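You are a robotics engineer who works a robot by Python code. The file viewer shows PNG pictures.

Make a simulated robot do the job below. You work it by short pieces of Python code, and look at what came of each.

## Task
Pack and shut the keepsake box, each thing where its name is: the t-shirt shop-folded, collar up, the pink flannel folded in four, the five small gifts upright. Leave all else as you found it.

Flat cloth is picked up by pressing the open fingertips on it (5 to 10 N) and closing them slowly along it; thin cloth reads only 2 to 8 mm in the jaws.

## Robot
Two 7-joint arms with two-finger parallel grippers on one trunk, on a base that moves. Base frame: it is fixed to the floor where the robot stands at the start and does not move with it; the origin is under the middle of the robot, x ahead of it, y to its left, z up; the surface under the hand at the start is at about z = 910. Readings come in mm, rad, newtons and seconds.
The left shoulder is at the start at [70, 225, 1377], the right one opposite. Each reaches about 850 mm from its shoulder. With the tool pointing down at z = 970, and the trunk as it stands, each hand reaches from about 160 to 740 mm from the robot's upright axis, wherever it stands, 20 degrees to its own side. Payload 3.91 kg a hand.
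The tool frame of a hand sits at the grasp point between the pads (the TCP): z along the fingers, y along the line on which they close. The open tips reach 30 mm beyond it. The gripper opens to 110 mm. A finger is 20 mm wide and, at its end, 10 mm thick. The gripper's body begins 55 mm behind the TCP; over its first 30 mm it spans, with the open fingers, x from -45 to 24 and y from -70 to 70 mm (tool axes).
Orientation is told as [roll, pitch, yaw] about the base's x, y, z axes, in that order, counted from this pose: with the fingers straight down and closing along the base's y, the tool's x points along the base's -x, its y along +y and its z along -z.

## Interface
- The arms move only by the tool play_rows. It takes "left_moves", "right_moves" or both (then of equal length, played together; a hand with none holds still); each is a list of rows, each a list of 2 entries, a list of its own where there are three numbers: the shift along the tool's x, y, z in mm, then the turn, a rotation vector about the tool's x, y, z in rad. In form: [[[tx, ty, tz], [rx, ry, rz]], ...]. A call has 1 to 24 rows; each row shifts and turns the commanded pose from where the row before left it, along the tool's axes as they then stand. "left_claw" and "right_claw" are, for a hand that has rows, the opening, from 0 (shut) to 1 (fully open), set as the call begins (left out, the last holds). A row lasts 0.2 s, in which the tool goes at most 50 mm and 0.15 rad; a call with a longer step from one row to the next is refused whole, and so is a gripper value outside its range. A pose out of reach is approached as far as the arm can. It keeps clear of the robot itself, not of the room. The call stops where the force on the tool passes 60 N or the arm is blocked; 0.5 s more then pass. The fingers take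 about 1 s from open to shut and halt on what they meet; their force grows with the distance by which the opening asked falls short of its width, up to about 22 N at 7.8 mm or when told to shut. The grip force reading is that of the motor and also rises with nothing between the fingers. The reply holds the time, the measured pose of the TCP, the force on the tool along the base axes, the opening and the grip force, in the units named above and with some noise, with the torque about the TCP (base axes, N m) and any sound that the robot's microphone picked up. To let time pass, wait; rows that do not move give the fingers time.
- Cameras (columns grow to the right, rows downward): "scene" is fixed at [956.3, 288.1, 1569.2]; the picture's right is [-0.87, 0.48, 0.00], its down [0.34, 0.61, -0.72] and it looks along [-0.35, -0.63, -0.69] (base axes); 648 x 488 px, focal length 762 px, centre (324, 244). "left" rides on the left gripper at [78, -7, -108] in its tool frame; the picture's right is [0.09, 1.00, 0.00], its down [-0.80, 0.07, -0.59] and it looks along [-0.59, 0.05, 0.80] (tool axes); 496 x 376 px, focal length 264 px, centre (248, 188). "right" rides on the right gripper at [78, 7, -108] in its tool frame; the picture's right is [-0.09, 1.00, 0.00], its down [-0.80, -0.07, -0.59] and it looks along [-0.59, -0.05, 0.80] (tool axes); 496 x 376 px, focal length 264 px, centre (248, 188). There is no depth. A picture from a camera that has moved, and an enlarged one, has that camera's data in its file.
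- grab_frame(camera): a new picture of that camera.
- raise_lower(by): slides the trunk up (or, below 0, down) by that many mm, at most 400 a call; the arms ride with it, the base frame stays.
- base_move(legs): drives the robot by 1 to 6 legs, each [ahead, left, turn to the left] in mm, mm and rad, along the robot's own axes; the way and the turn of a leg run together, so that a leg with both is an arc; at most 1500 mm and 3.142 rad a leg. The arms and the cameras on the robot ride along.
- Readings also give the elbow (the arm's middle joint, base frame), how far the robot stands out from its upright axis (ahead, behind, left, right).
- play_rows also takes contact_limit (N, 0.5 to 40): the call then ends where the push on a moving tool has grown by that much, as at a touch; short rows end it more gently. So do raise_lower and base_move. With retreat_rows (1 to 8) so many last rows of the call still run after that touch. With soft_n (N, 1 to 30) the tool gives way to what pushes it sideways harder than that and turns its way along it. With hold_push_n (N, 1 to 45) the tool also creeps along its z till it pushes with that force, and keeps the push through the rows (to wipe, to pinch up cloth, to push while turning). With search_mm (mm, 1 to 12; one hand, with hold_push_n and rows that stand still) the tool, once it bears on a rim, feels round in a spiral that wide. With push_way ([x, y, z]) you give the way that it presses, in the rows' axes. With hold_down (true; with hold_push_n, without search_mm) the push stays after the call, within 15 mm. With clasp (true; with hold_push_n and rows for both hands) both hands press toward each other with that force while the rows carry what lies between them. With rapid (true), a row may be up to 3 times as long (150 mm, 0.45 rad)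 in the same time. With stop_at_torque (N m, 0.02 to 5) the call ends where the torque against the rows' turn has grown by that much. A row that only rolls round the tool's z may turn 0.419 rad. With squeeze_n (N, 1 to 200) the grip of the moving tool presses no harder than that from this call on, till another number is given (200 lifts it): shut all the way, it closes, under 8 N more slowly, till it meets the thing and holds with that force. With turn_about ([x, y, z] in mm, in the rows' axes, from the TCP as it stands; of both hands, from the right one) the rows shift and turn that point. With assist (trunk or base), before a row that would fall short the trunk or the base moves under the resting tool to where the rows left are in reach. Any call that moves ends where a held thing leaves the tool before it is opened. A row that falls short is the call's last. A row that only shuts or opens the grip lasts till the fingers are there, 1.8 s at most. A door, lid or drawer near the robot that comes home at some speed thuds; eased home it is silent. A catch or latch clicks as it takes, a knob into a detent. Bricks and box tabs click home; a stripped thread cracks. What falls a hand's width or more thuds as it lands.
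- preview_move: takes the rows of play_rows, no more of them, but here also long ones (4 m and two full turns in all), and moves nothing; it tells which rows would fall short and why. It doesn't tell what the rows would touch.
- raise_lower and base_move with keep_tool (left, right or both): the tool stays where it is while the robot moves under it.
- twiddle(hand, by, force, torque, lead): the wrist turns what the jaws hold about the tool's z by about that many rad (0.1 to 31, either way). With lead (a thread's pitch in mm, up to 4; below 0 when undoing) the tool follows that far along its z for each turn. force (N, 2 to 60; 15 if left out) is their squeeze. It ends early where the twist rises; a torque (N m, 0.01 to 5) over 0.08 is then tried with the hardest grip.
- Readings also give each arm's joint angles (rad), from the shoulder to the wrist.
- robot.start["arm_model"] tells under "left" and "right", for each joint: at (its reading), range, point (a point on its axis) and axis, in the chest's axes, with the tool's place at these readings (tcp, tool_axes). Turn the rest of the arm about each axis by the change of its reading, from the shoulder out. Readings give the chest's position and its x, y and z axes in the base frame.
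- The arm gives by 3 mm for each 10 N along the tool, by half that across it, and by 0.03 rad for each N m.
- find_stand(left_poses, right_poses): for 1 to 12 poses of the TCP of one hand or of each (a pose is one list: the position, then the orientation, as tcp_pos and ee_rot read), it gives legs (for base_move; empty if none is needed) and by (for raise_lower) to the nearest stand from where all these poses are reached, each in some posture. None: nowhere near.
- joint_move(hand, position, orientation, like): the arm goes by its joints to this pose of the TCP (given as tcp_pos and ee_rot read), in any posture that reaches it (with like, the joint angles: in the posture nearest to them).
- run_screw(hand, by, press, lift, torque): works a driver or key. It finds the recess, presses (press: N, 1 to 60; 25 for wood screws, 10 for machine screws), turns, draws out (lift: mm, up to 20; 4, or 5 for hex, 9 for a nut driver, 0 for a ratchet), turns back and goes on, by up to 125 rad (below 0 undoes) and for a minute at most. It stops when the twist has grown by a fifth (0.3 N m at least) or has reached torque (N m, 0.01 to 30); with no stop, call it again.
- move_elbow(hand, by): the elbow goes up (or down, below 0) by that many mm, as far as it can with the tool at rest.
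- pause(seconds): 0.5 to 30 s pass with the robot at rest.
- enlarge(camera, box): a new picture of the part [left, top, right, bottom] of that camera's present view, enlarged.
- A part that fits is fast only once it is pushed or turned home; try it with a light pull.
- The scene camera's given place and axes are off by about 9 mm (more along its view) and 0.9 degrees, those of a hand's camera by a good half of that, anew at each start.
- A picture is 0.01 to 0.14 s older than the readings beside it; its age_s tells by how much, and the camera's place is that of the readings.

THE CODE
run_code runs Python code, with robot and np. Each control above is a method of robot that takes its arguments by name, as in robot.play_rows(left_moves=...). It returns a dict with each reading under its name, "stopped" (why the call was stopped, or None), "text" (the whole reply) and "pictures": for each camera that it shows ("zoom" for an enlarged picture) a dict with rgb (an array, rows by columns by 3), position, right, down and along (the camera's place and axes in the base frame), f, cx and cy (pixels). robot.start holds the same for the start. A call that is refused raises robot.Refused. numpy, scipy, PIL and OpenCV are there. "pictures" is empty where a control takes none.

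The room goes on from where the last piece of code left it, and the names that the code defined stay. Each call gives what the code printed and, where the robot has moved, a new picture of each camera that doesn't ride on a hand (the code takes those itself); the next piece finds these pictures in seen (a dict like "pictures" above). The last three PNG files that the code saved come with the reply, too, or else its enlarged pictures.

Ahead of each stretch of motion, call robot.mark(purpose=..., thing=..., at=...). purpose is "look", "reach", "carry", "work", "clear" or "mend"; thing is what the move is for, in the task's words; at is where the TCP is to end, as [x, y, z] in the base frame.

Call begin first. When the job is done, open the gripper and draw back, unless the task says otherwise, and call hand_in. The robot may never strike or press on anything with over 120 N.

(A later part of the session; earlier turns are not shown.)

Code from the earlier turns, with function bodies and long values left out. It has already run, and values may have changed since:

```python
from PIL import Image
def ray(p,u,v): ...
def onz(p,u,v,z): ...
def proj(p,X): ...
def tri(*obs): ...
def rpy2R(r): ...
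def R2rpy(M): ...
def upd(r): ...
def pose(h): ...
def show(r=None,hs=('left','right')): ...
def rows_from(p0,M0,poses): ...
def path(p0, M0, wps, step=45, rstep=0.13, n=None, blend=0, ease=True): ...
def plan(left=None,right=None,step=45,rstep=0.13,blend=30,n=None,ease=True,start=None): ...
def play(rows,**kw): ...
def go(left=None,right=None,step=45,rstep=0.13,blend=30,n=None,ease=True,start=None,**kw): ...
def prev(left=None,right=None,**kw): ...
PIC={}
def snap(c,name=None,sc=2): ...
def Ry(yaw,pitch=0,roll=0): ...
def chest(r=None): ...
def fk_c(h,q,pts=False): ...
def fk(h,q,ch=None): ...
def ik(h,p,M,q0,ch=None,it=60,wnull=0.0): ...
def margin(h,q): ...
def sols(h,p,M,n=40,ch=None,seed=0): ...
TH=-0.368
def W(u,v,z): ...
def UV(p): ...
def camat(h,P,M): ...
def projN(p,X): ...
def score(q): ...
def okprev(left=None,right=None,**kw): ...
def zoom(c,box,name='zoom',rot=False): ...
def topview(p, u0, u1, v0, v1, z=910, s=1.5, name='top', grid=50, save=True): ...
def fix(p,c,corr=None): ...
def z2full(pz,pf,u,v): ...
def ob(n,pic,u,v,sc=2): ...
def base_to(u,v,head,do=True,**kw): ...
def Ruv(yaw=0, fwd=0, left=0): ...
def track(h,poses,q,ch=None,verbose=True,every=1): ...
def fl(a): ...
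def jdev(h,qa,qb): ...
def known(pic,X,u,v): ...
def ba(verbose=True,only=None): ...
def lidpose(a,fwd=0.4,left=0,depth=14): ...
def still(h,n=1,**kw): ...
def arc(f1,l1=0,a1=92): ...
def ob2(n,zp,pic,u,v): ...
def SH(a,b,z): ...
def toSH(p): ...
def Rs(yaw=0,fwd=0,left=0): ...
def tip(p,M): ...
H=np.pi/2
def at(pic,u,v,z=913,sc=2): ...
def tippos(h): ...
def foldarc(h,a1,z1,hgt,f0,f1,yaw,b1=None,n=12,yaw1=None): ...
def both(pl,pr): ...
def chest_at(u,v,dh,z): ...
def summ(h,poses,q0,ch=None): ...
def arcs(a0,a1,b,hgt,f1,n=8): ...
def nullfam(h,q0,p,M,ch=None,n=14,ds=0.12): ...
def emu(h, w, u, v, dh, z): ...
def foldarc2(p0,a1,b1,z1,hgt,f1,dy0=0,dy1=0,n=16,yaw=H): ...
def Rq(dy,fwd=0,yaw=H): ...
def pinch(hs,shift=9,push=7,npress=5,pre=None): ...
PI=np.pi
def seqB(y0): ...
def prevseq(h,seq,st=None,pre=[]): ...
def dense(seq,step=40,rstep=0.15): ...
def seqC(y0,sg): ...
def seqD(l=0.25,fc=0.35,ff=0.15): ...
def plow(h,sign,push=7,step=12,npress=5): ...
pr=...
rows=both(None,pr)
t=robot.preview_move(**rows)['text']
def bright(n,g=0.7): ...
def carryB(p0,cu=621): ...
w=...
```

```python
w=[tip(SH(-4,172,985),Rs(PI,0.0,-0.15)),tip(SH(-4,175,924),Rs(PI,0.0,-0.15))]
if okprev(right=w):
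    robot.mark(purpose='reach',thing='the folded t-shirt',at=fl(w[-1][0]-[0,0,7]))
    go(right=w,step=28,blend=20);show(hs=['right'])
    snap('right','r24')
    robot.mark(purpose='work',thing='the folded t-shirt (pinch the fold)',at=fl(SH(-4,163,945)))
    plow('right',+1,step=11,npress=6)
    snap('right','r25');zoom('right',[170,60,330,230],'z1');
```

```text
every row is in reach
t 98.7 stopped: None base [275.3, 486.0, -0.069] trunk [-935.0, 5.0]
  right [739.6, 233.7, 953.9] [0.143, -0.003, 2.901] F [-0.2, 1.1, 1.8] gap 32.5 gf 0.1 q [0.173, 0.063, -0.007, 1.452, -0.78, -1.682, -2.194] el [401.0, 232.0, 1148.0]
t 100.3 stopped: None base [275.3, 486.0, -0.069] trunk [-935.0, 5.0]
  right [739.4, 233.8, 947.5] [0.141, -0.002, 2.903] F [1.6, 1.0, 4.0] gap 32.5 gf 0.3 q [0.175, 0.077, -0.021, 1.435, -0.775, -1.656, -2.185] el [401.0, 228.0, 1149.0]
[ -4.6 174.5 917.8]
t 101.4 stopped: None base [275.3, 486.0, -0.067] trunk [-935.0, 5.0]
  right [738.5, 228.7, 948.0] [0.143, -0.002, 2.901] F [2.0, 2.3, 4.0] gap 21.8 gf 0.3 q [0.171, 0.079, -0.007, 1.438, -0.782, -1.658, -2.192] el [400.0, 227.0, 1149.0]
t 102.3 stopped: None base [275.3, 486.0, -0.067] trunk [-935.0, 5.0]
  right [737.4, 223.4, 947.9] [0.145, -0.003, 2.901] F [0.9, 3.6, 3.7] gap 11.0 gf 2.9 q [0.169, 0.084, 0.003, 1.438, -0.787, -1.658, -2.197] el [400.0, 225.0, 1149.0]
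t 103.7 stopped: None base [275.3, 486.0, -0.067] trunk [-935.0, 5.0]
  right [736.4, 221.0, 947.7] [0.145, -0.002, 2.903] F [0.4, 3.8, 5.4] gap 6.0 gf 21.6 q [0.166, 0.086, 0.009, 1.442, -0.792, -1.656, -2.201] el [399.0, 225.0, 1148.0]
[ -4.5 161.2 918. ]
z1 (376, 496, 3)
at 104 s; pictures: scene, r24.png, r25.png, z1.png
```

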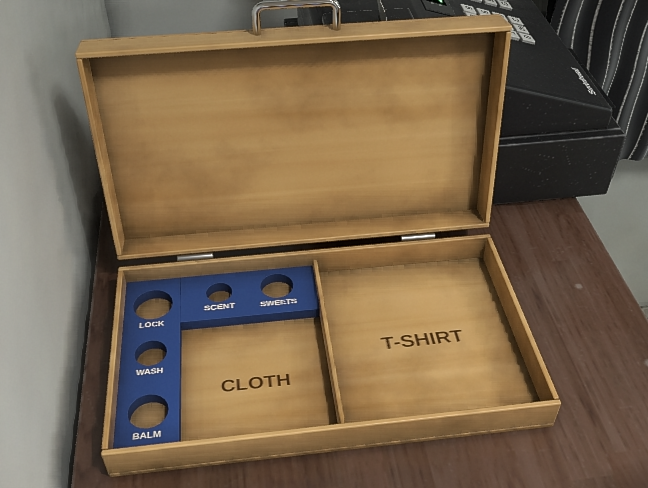

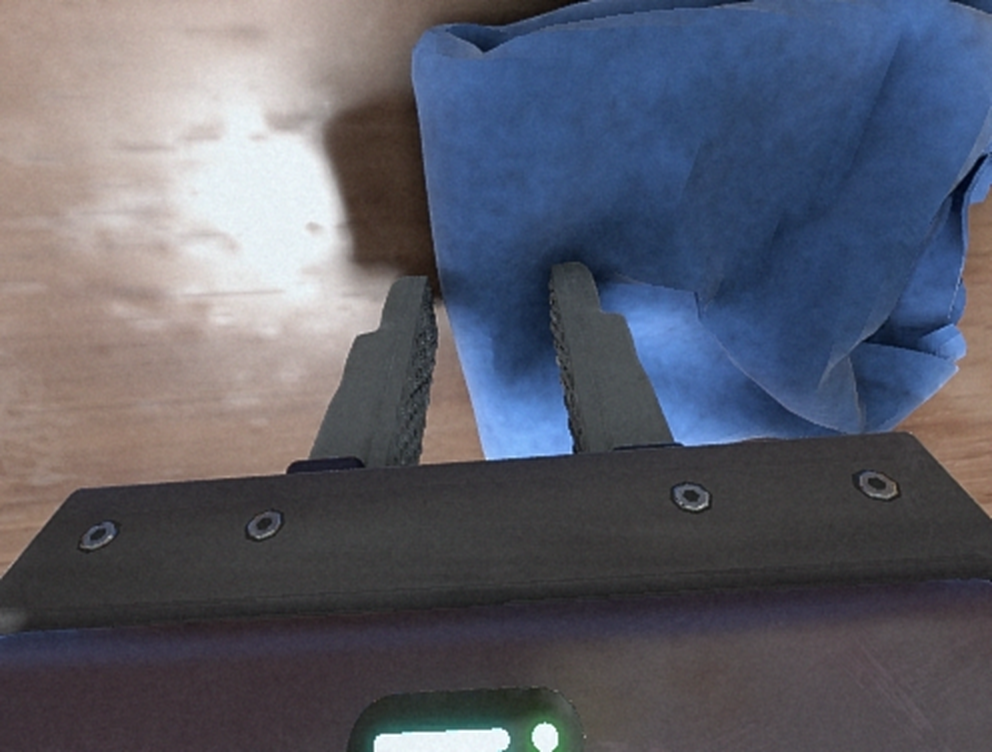

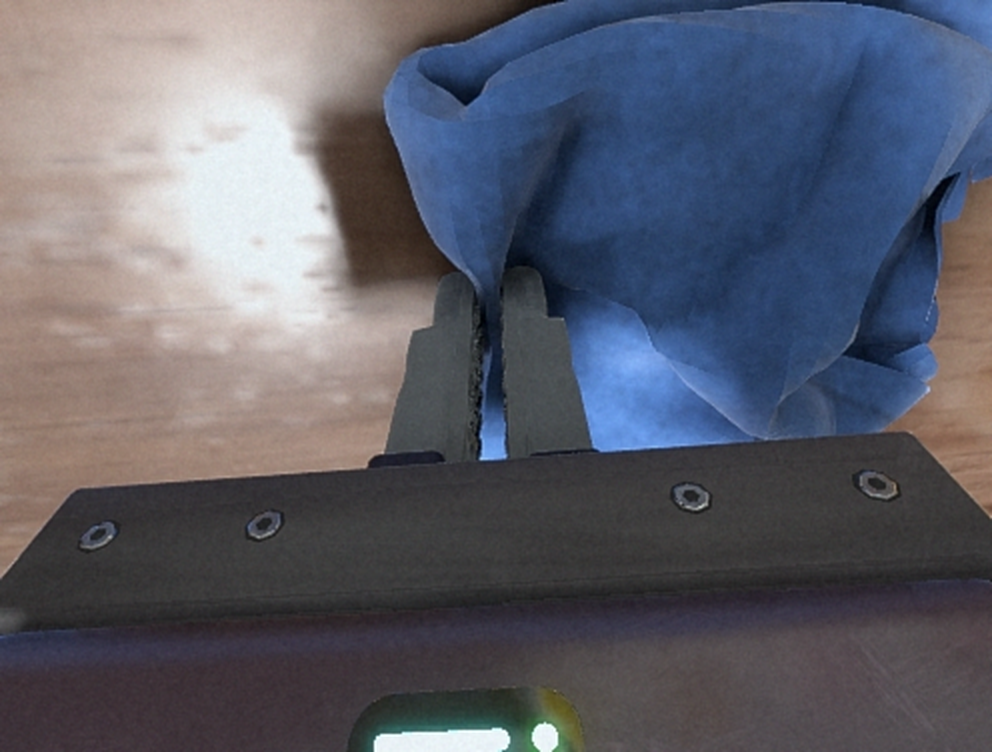

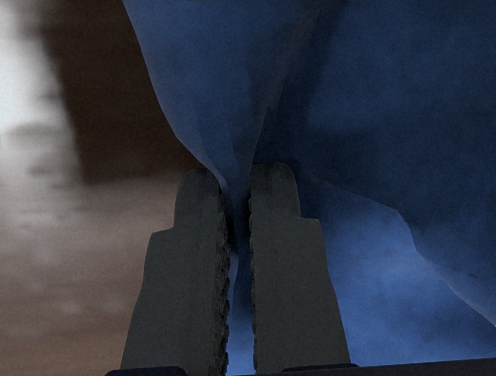

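```python
w=carryB(toSH(tippos('right')))
if okprev(right=w[:4],step=22):
    robot.mark(purpose='carry',thing='the folded t-shirt',at=fl(w[3][0]))
    r=go(right=w[:4],step=22,blend=20);show(hs=['right'])
    snap('right','r26')
```

```text
every row is in reach
t 106.9 stopped: None base [275.3, 486.0, -0.069] trunk [-935.0, 5.0]
  right [700.6, 101.9, 1190.0] [0.14, 0.351, 2.803] F [2.6, 0.5, 0.2] gap 5.8 gf 22.0 q [0.201, -0.14, 0.485, 2.18, -0.7, -2.002, -2.742] el [410.0, 282.0, 1151.0]
at 107 s; pictures: scene, r26.png
```

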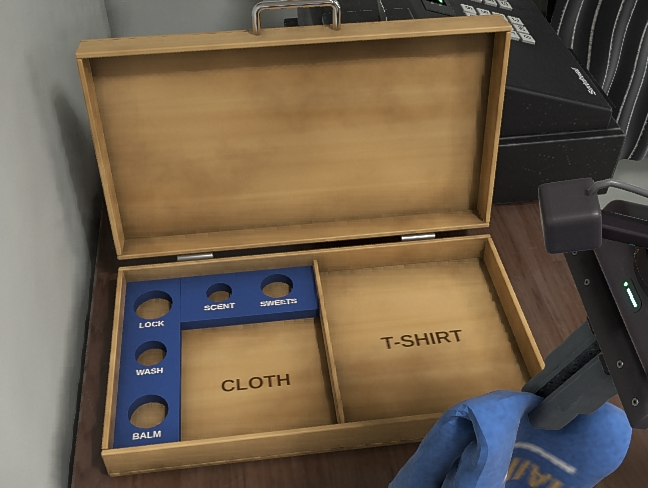

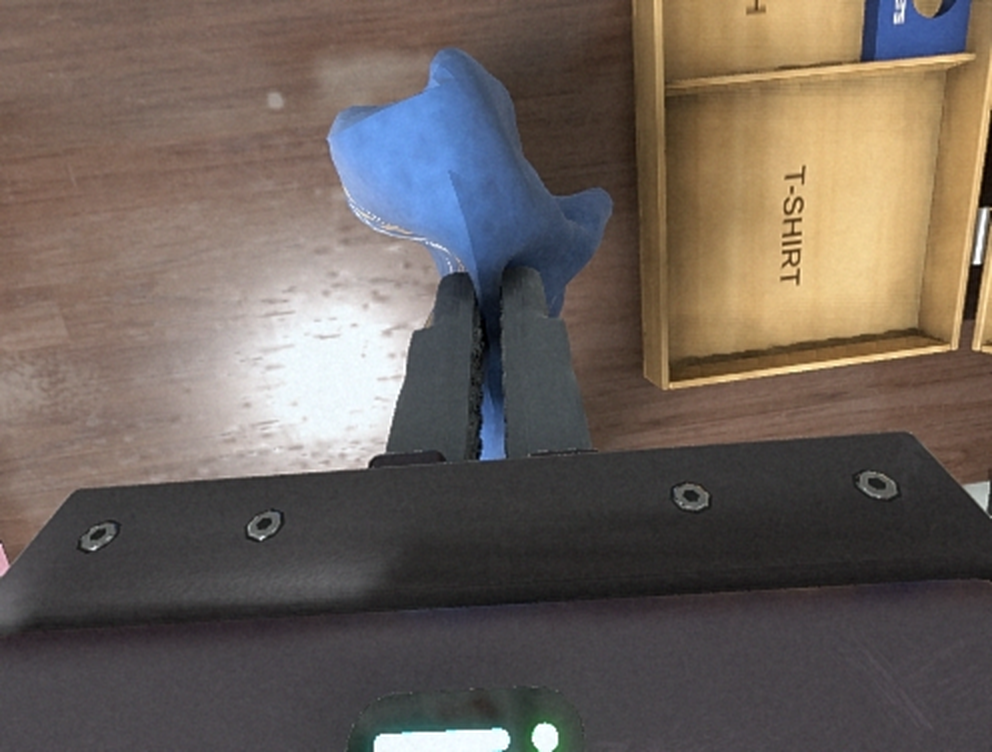

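```python
w2=[tip(W(625,235,1175),Ruv(PI*0.66,0.35,-0.2)),tip(W(621,130,1175),Ruv(PI/3,0.33,-0.2)),tip(W(621,35,1160),Ruv(0.01,0.15,-0.2))]
if okprev(right=w2,rstep=0.13):
    robot.mark(purpose='carry',thing='the folded t-shirt',at=fl(w2[-1][0]))
    r=go(right=w2,rstep=0.13,blend=30);show(hs=['right'])
    snap('right','r27');snap('scene','s27')
```

```text
every row is in reach
t 114.0 stopped: None base [275.3, 486.0, -0.069] trunk [-935.0, 5.0]
  right [590.4, -184.5, 1188.7] [-0.202, -0.141, -0.325] F [2.3, -0.8, -0.6] gap 5.0 gf 22.0 q [0.206, 0.457, 0.817, 1.703, 0.182, -1.951, -0.771] el [389.0, 105.0, 1186.0]
at 114 s; pictures: scene, r27.png, s27.png
```

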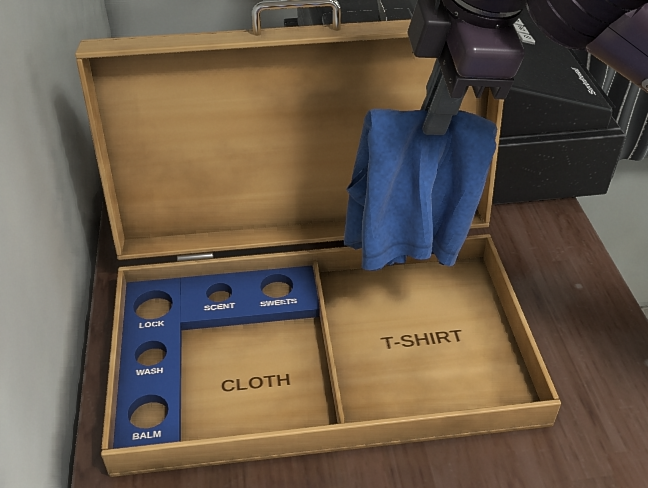

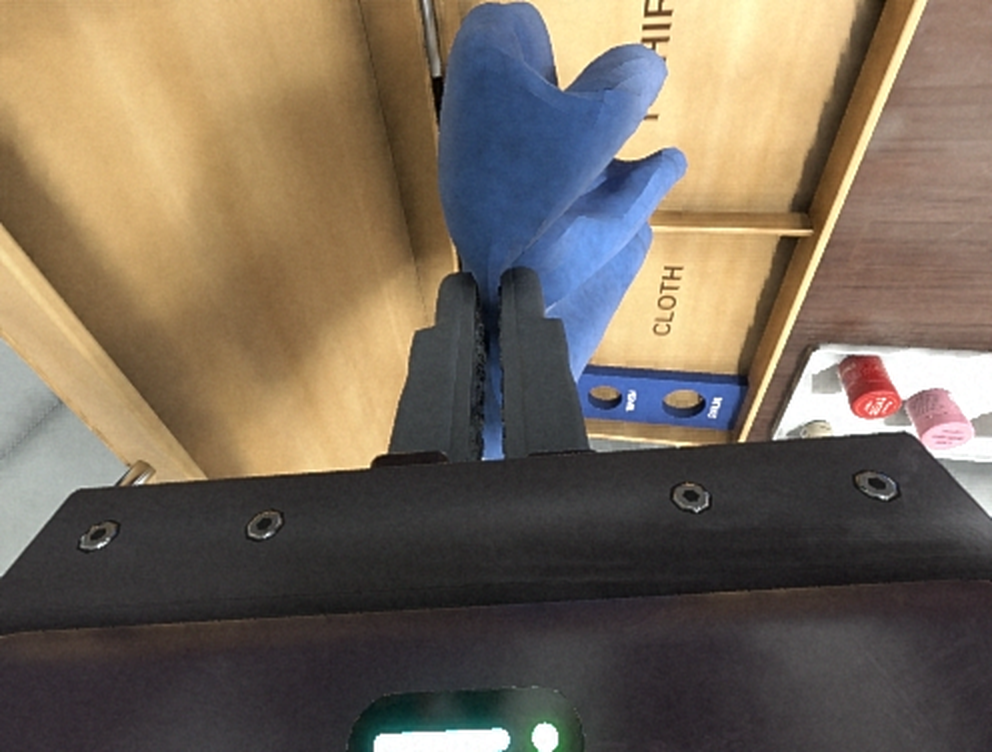

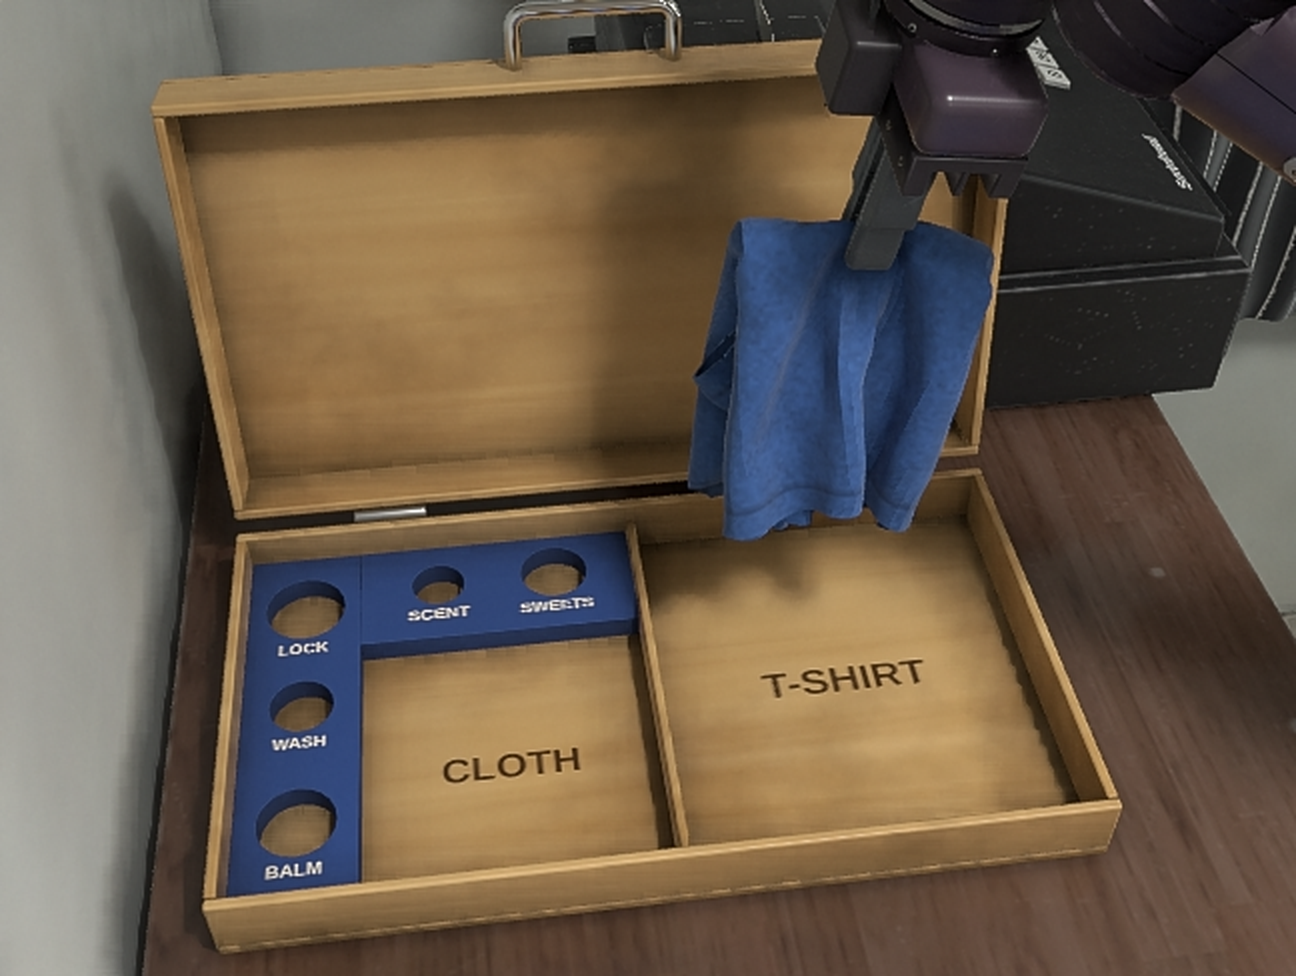

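```python
Fs=fix(PIC['s27'],'scene');Fr=fix(PIC['r27'],'right')
for a,b in [((897,528),(662,68)),((850,515),(682,160)),((735,538),(651,232)),((985,255),(500,110))]:
    Y,e=tri((Fs,a[0]/2,a[1]/2),(Fr,b[0]/2,b[1]/2));print(UV(Y),e)
print('tip',UV(tippos('right')))
for z in (960,975,990): print(z,[UV(onz(Fs,u/2,v/2,z)) for u,v in [(690,487),(715,495),(800,527),(897,528),(735,538)]])
zoom('scene',[320,90,520,290],'z1');bright('z1')
```

```text
[ 601.4   82.  1024.3] [array([1.3, 0.5]), array([-1. ,  1.6])]
[ 629.9   93.4 1047.8] [array([1.3, 0.7]), array([-1. ,  1.4])]
[ 679.9   85.1 1026.9] [array([4.4, 3.2]), array([-3.3,  4.3])]
[ 568.8   41.4 1157.5] [array([-1.9, -1.4]), array([ 2.9, -4.7])]
tip [ 621.6   34.4 1159.6]
960 [array([688.1, -28.2, 960. ]), array([675.1, -19.9, 960. ]), array([632.5,  11.4, 960. ]), array([579.4,  18.9, 960. ]), array([669.6,  15.3, 960. ])]
975 [array([690.7, -12.6, 975. ]), array([678. ,  -4.5, 975. ]), array([636.5,  26. , 975. ]), array([584.8,  33.4, 975. ]), array([672.7,  29.8, 975. ])]
990 [array([693.4,   3.1, 990. ]), array([681.,  11., 990.]), array([640.5,  40.7, 990. ]), array([590.1,  47.9, 990. ]), array([675.8,  44.4, 990. ])]
z1 (488, 648, 3)
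at 116 s; pictures: z1.png
```

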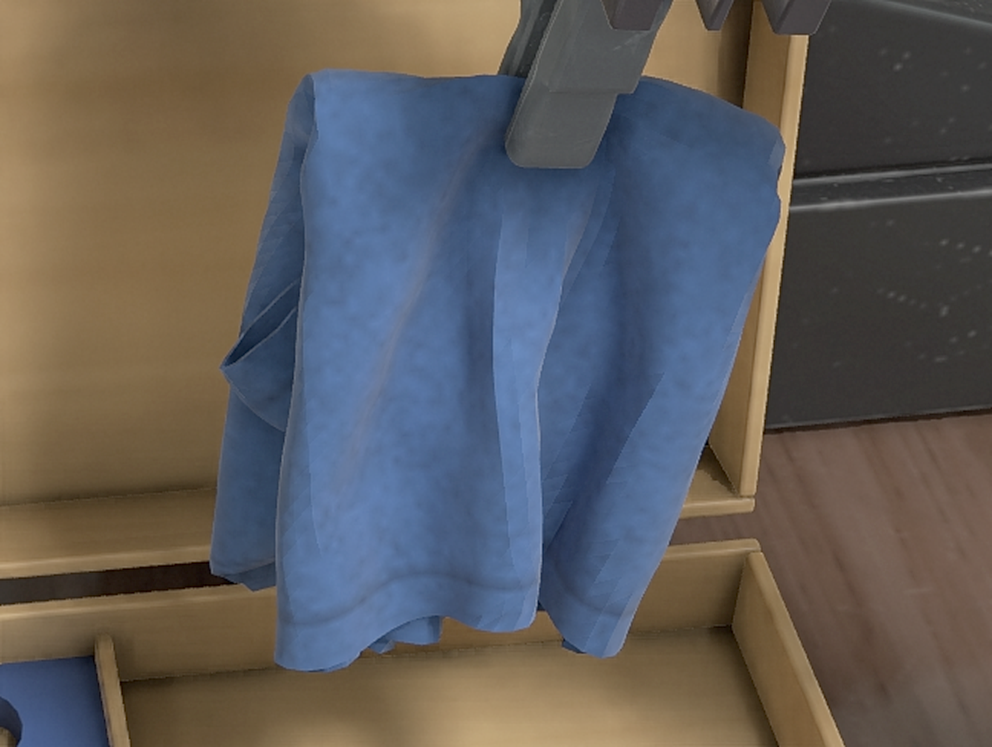

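```python
w=[tip(W(620,28,1115),Ruv(0,0.03,-0.3)),tip(W(619,8,1085),Ruv(0,0.0,-0.45)),tip(W(619,6,1062),Ruv(0,0.0,-0.5))]
wl_=[tip(W(619,6+154*s,z),Ruv(0,0,-0.5)) for s,z in [(0.25,1052),(0.5,1036),(0.75,1005),(0.92,968),(1,943)]]
print(prevseq('right',w+wl_))
if okprev(right=w,step=16):
    robot.mark(purpose='carry',thing='the folded t-shirt',at=fl(wl_[-1][0]))
    r=go(right=w,step=16,blend=15);show(hs=['right'])
    snap('right','r28');zoom('scene',[300,140,560,400],'z1');bright('z1')
```

```text
right hand would fall short: row 6 (row 6: the arm would meet the robot's body; short by 46.0 mm and 0.0 rad; another posture of the arm reaches the last pose; with assist the robot looks for a place from which the rows are in reach)
every row is in reach
t 118.3 stopped: None base [275.3, 486.0, -0.069] trunk [-935.0, 5.0]
  right [585.1, -203.7, 1088.0] [-0.501, -0.002, -0.368] F [0.9, 1.0, 0.8] gap 4.8 gf 21.8 q [-0.047, 0.574, 0.506, 1.536, 0.344, -1.674, -0.564] el [326.0, 83.0, 1192.0]
z1 (488, 648, 3)
at 118 s; pictures: scene, r28.png, z1.png
```

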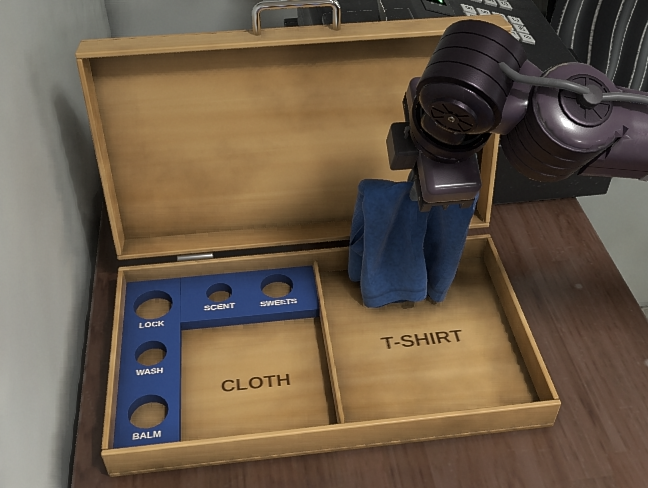

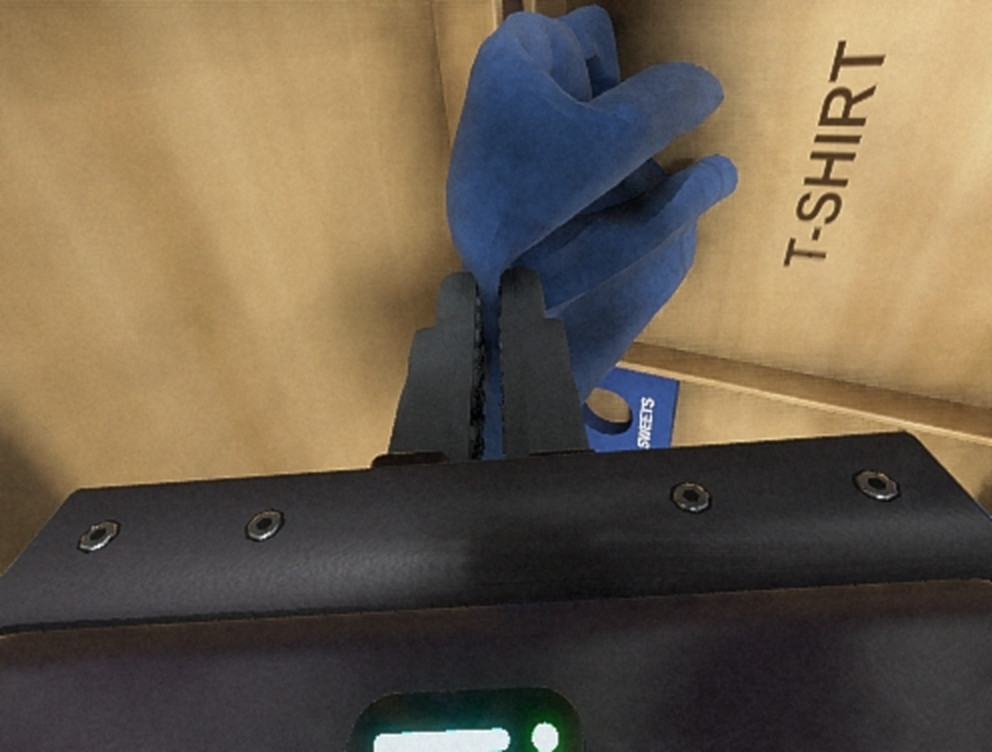

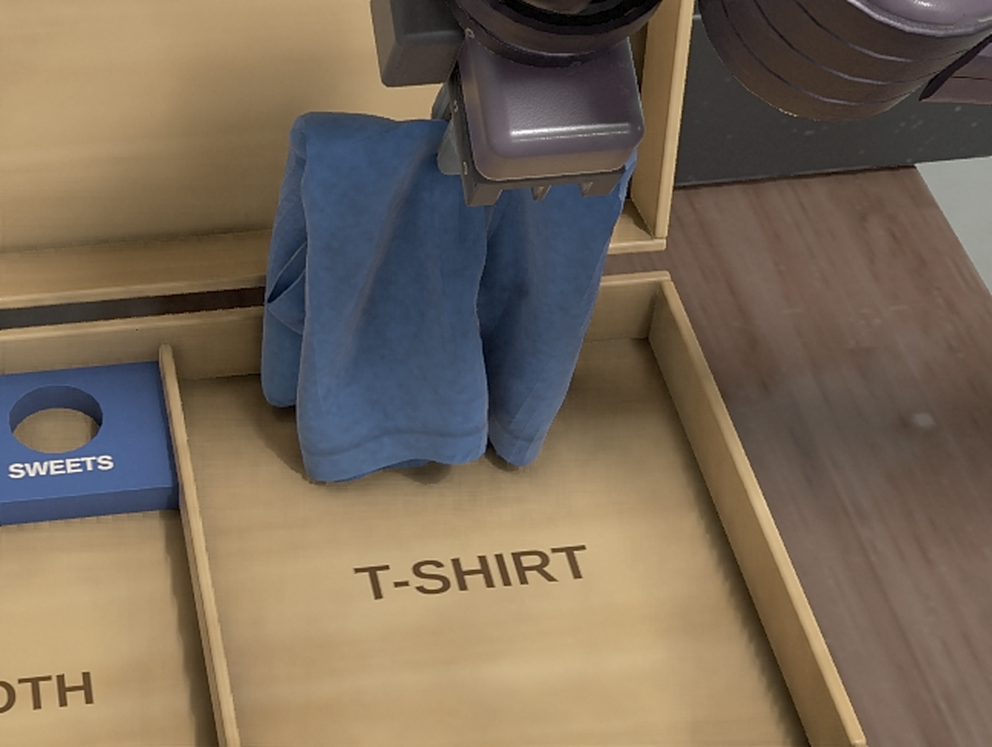

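```python
for f in (0,0.08,0.16):
    wl_=[tip(W(618,v,z),Ruv(0,f*k,-0.5)) for v,z,k in [(42,1055,.6),(85,1038,1),(125,1004,1),(152,968,.6),(163,943,0)]]
    if okprev(right=wl_,step=15,blend=12):break
else: wl_=None
if wl_:
    r=go(right=wl_,step=15,blend=12);show(hs=['right']);print(UV(tippos('right')))
    snap('right','r29');zoom('scene',[300,220,580,460],'z1');bright('z1')
```

```text
right hand would fall short: row 7, 8, 9 (row 7: the arm would meet the robot's body; short by 15.0 mm and 0.0 rad; another posture of the arm reaches the last pose; with assist the robot looks for a place from which the rows are in reach)
every row is in reach
t 121.8 stopped: None base [275.3, 486.0, -0.069] trunk [-935.0, 5.0]
  right [641.2, -56.3, 969.9] [-0.496, 0.002, -0.37] F [1.0, 0.7, 0.1] gap 4.8 gf 22.2 q [-0.051, 0.49, 0.035, 1.501, 0.459, -1.6, -0.199] el [328.0, 113.0, 1175.0]
[618.4 163.9 943.5]
z1 (488, 648, 3)
at 122 s; pictures: scene, r29.png, z1.png
```

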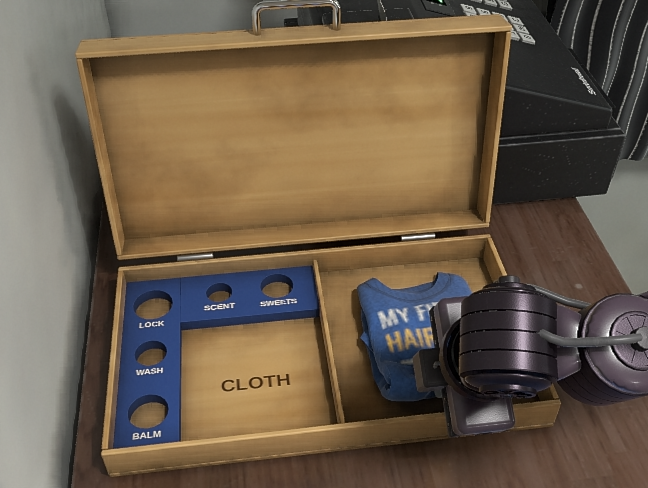

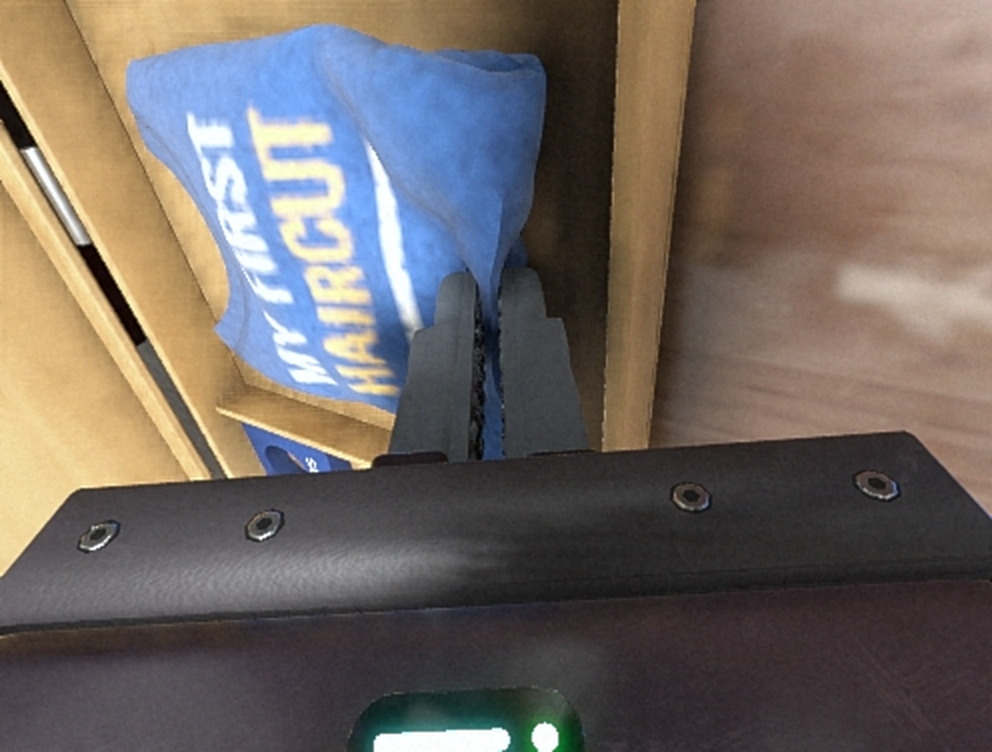

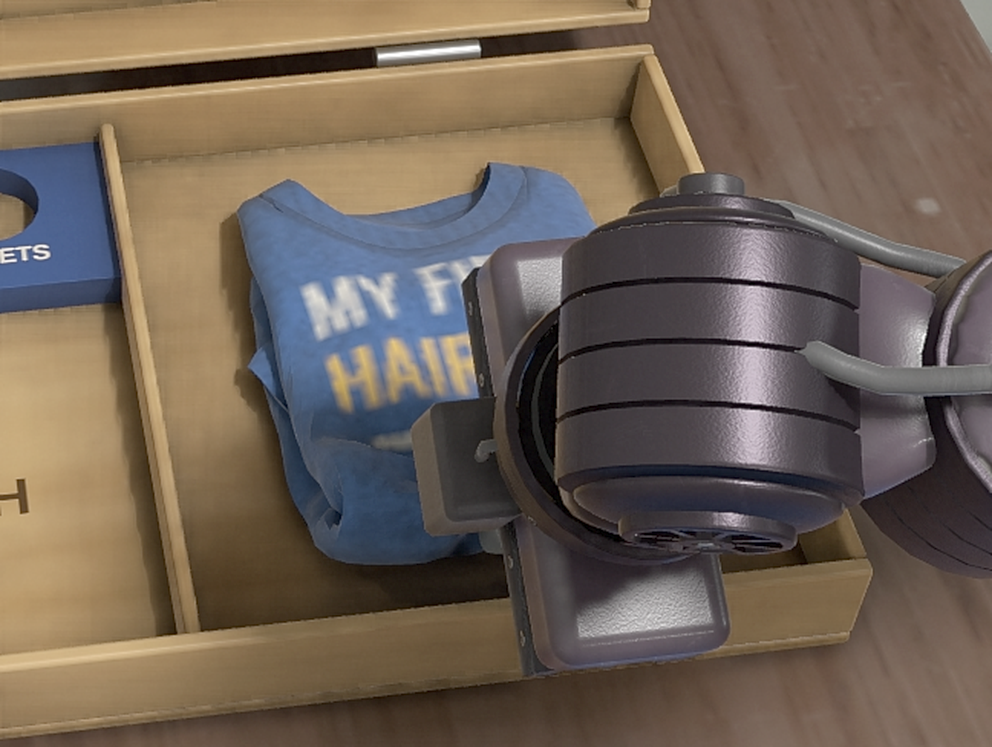

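```python
P,M=pose('right')
pr=[(P-M[:,2]*d+W(0,dv,0),M) for d,dv in [(1,0),(3,0),(7,1),(14,3),(24,6),(38,8)]]
pr+=path(*pr[-1],[tip(W(600,270,1050),Ruv(0.6,0.25,-0.35))],n=6,ease=True)
rows=both(None,pr);t=robot.preview_move(**rows)['text'];print(t)
if 'short' not in t:
    robot.mark(purpose='clear',thing='the folded t-shirt',at=fl(pr[-1][0]))
    r=play(rows,right_claw=0.19);show(hs=['right'])
    zoom('scene',[300,220,580,460],'z1');bright('z1');snap('scene','s30')
```

```text
right hand would fall short: row 9, 10, 11, 12 (row 9: the arm would meet the robot's body; short by 19.0 mm and 0.122 rad; another posture of the arm reaches the last pose; with assist the robot looks for a place from which the rows are in reach)
at 122 s; pictures: scene
```

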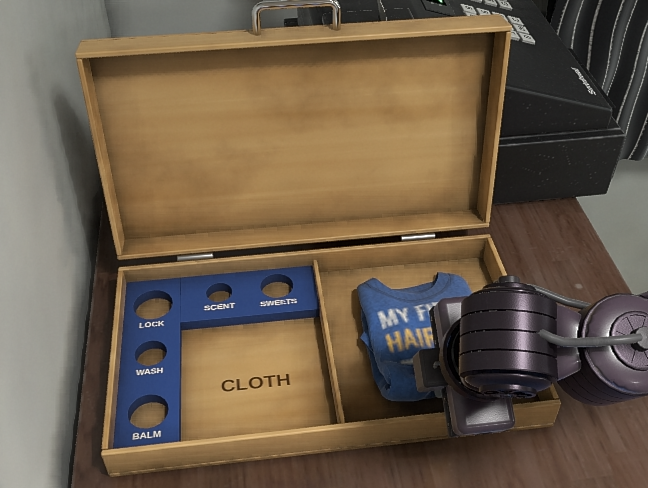

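```python
P,M=pose('right');pr0=[(P-M[:,2]*d+W(0,dv,0),M) for d,dv in [(1,0),(3,0),(7,1),(14,3),(24,6),(36,8)]]
for ww in ([tip(W(610,225,1000),Ruv(0.4,0.3,-0.4)),tip(W(560,330,1040),Ruv(H,0.4,-0.2))],[tip(W(615,215,990),Ruv(0.15,0.35,-0.4)),tip(W(590,280,1020),Ruv(0.8,0.5,-0.3)),tip(W(560,330,1040),Ruv(H,0.4,-0.2))]):
    pr=pr0+path(*pr0[-1],ww,blend=20)
    rows=both(None,pr);t=robot.preview_move(**rows)['text'];print(len(pr),t)
    if 'short' not in t:
        robot.mark(purpose='clear',thing='the folded t-shirt',at=fl(pr[-1][0]))
        r=play(rows,right_claw=0.22);show(hs=['right'])
        zoom('scene',[300,220,580,460],'z1');bright('z1');snap('scene','s30');break
print('floor things',[UV(at('l20',*q,0)) for q in [(660,555),(668,520),(490,480),(533,200),(975,0)]])
```

```text
20 every row is in reach
t 127.6 stopped: None base [275.3, 486.0, -0.069] trunk [-935.0, 5.0]
  right [631.7, 115.8, 1066.5] [-0.403, 0.202, 1.201] F [1.8, -0.5, -0.1] gap 23.8 gf 0.1 q [-0.332, 0.147, 0.356, 2.217, -0.942, -1.524, -0.606] el [250.0, 209.0, 1154.0]
z1 (488, 648, 3)
floor things [array([ 370.5, 2618.7,    0. ]), array([ 385.2, 2397.4,    0. ]), array([1131.9, 2606.1,    0. ]), array([ 984.7, 1313.8,    0. ]), array([205.1, 833.8,   0. ])]
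at 128 s; pictures: scene, z1.png, s30.png
```

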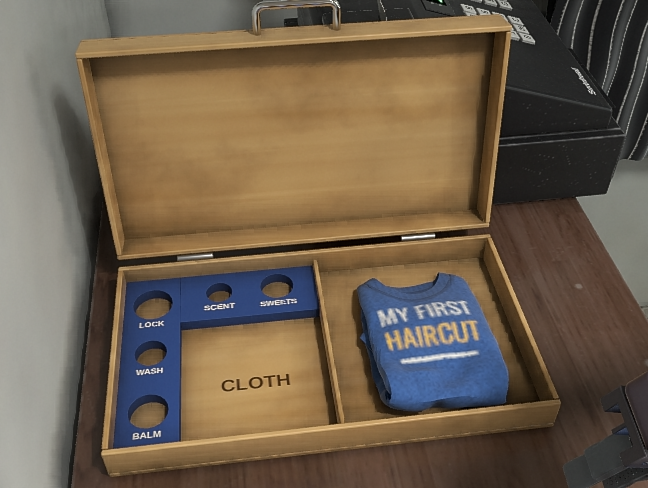

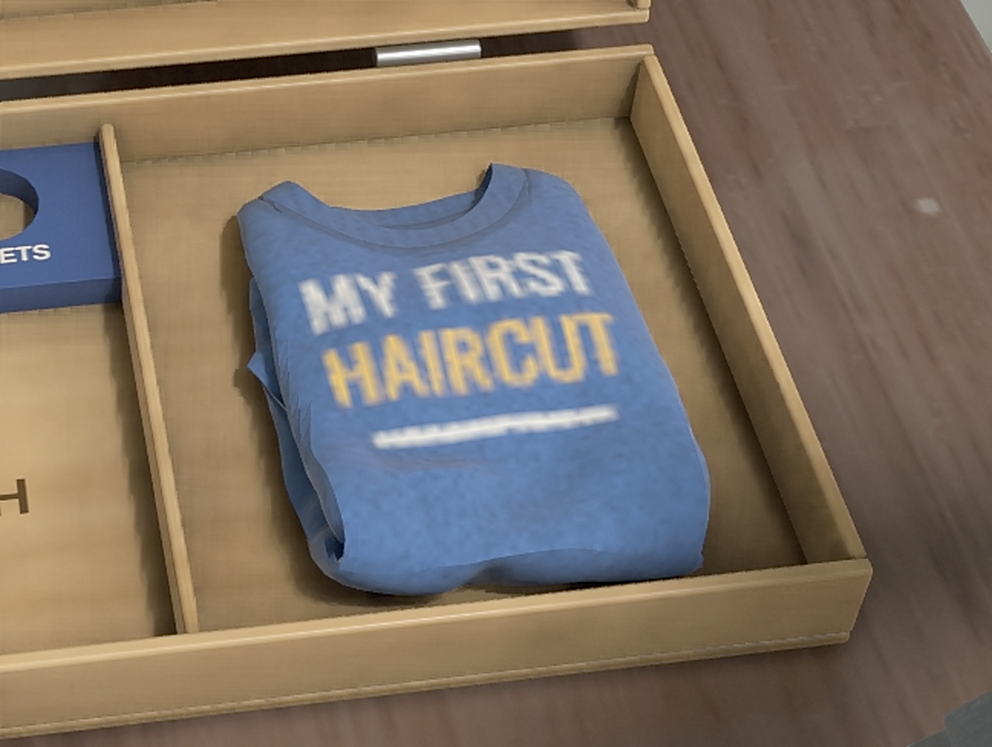

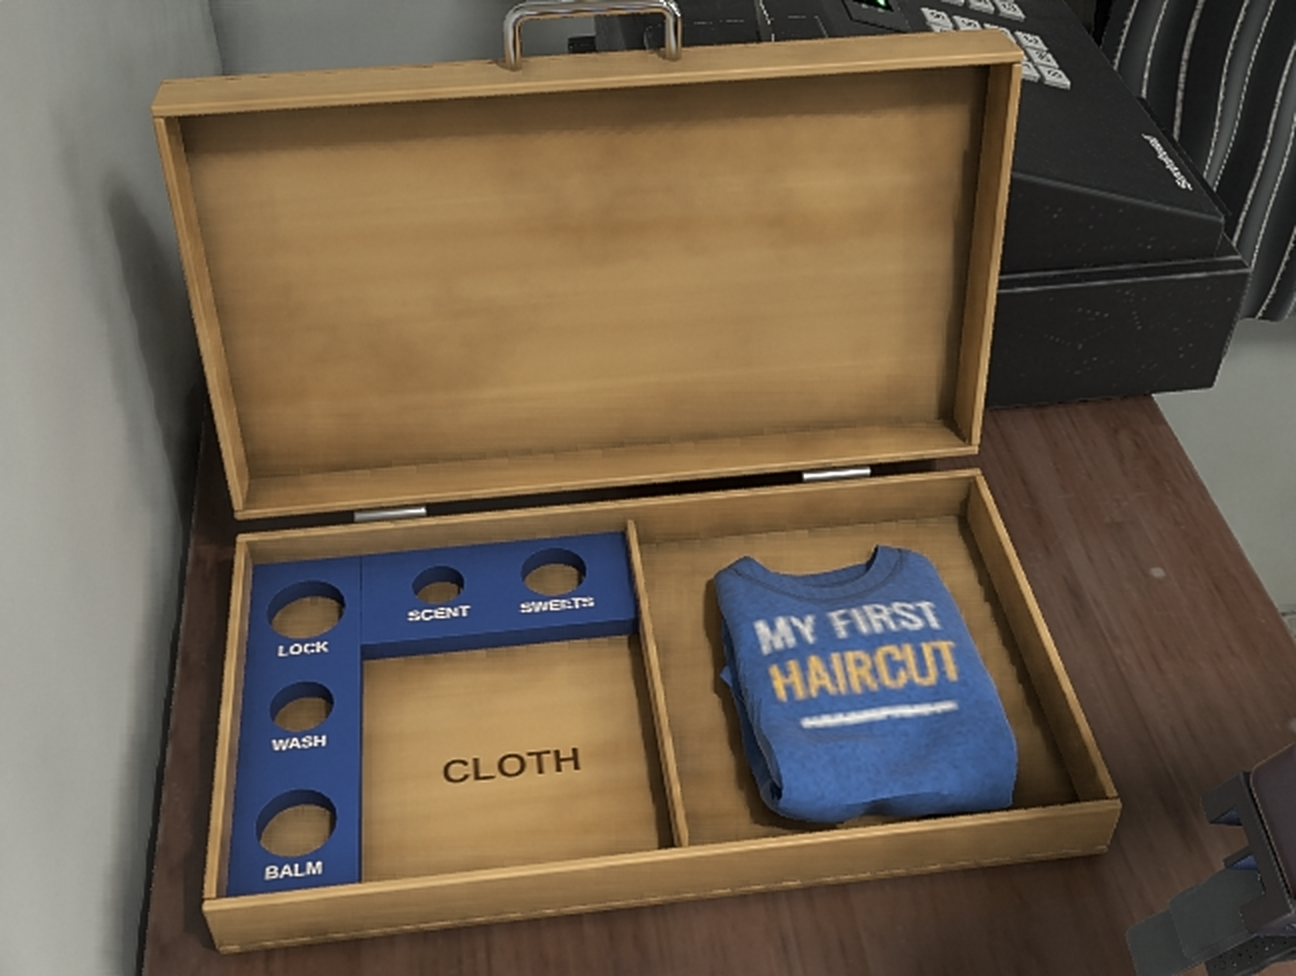

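```python
def two(u,vc,half,z,f,vt=0.15):
    return tip(W(u,vc+half,z),Ruv(-H,f,-vt)),tip(W(u,vc-half,z),Ruv(H,f,vt))
def prev2(seq,st=None):
    L=[s[0] for s in seq];R_=[s[1] for s in seq]
    if st: L=emu('left',L,*st);R_=emu('right',R_,*st)
    return robot.preview_move(**both(L,R_))['text']
for ub,vt in [(75,0.15),(75,0.05),(40,0.15)]:
    seq=[(tip(W(500,950,1120),Ruv(0.6,0.7,-0.1)),tip(W(450,560,1030),Ruv(H,0.35,-0.1))),(tip(W(470,930,1040),Ruv(-0.4,0.6,-0.1)),tip(W(430,640,1010),Ruv(H,0.25,0))),
     two(405,810,73,975,0.0,vt),two(405,810,73,913,0,vt),two(440,810,80,1000,0.2,vt),two(490,810,100,1090,0.45,vt/2),two(530,810,116,1190,0.55,0),two(540,810,116,1150,0.5,0),two(620,810,116,1110,0.25,0),two(700,810,116,1030,0.1,0),two(640,810,116,1000,0.4,0),two(570,810,116,925,0.72,0)]
    print(ub,vt,prev2(seq,(ub,810,0,1440)))
```

```text
75 0.15 every row is in reach
75 0.05 every row is in reach
40 0.15 every row is in reach
at 128 s; pictures: scene
```

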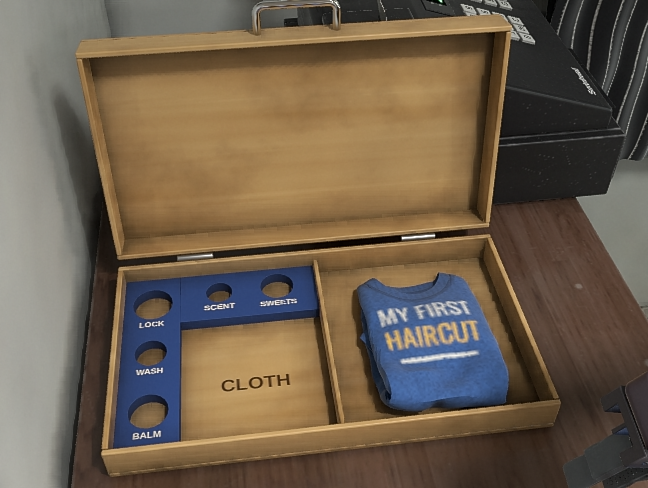

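```python
a,b=two(405,810,73,985,0.0,0.1)
robot.mark(purpose='reach',thing='the pink flannel (two near corners)',at=fl(b[0]))
r=base_to(72,810,TH)
wl=[tip(W(500,950,1110),Ruv(0.6,0.7,-0.1)),tip(W(465,925,1035),Ruv(-0.4,0.55,-0.1)),a]
wr=[tip(W(450,560,1030),Ruv(H,0.35,-0.1)),tip(W(430,650,1010),Ruv(H,0.22,0)),b]
if not r['stopped'] and okprev(left=wl,right=wr,rstep=0.145):
    go(left=wl,right=wr,rstep=0.145,left_claw=0.24,right_claw=0.24);show()
    snap('left','l31');snap('right','r31')
```

```text
leg [28.541171779099418, 257.07733413080626, -0.299]
base uv [ 69.3 806.5   0. ] 0.01100000000000001
every row is in reach
t 135.2 stopped: None base [354.8, 727.6, -0.357] trunk [-935.0, 5.0]
  left [695.9, 680.2, 1014.6] [0.0, -0.103, -1.944] F [-0.7, 1.1, -0.1] gap 26.2 gf 0.2 q [-0.326, -0.124, -0.234, 2.054, -0.485, -1.763, -0.925] el [416.0, 902.0, 1152.0]
  right [640.7, 538.4, 1014.8] [-0.004, -0.098, 1.203] F [0.1, 0.6, 0.5] gap 26.8 gf 0.0 q [-0.337, -0.131, -0.215, 2.063, -0.538, -1.759, -0.874] el [285.0, 562.0, 1153.0]
at 135 s; pictures: scene, l31.png, r31.png
```

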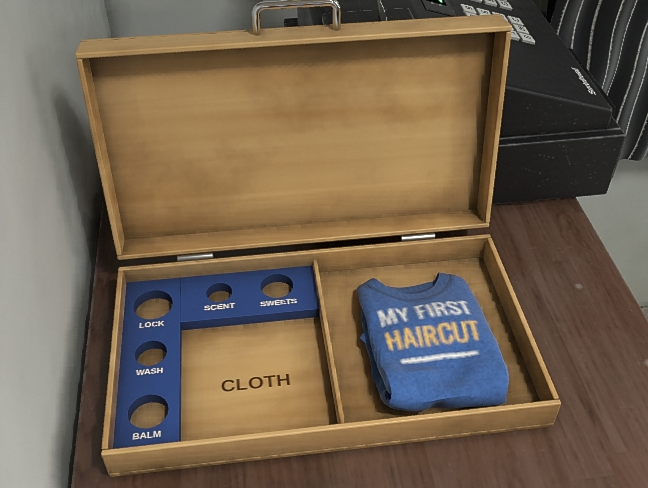

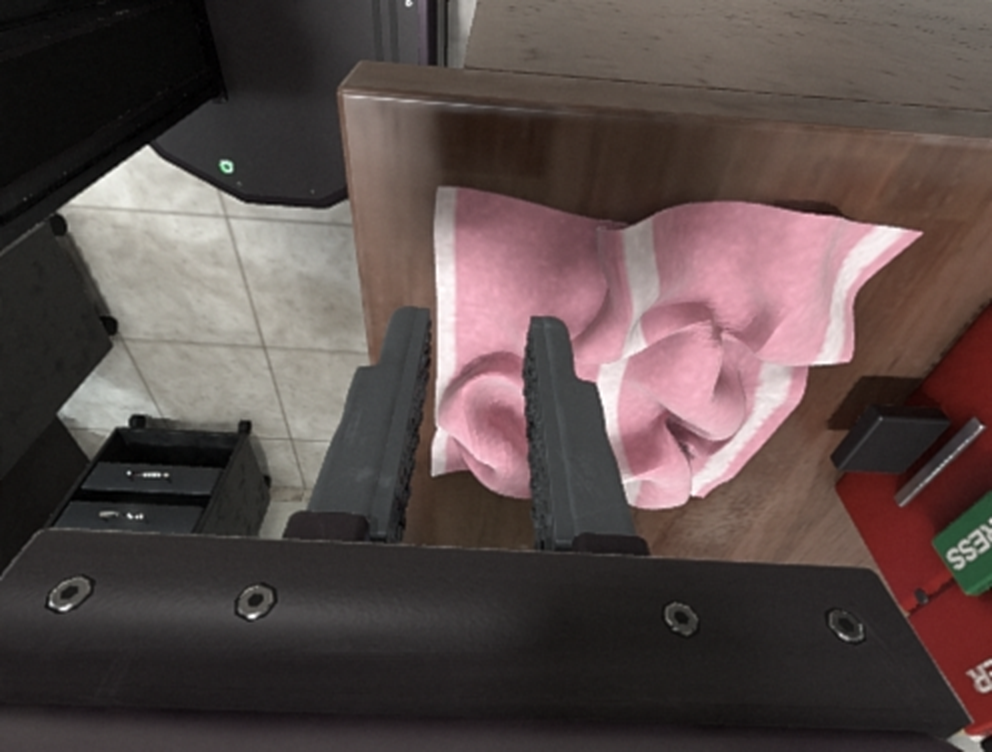

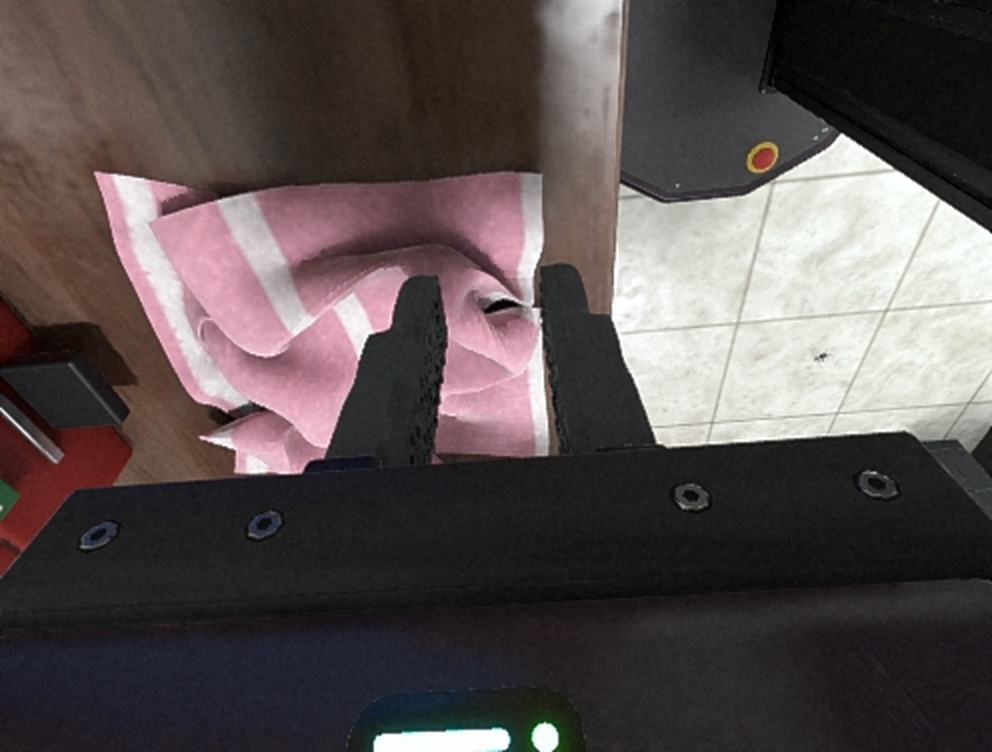

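```python
Ls=[UV(at('l31',*q,913)) for q in [(438,186),(434,250),(510,196),(921,233),(640,226)]];Rr=[UV(at('r31',*q,913)) for q in [(542,175),(541,240),(460,178),(94,172),(238,196)]]
print(np.array(Ls));print(np.array(Rr))
print('trolley',[UV(at('l31',*q,0)) for q in [(135,422),(245,428),(57,225),(110,326)]])
```

```text
[[388.  895.2 913. ]
 [386.6 868.9 913. ]
 [414.7 893.7 913. ]
 [575.2 892.3 913. ]
 [465.8 886.  913. ]]
[[386.1 728.9 913. ]
 [387.3 755.7 913. ]
 [417.  727.1 913. ]
 [552.4 712.2 913. ]
 [503.  726.1 913. ]]
trolley [array([-614.3, -317.3,    0. ]), array([-281.3, -315.9,    0. ]), array([-542. ,  344.7,    0. ]), array([-539.3,   60.2,    0. ])]
at 135 s; pictures: none, as the robot has not moved
```

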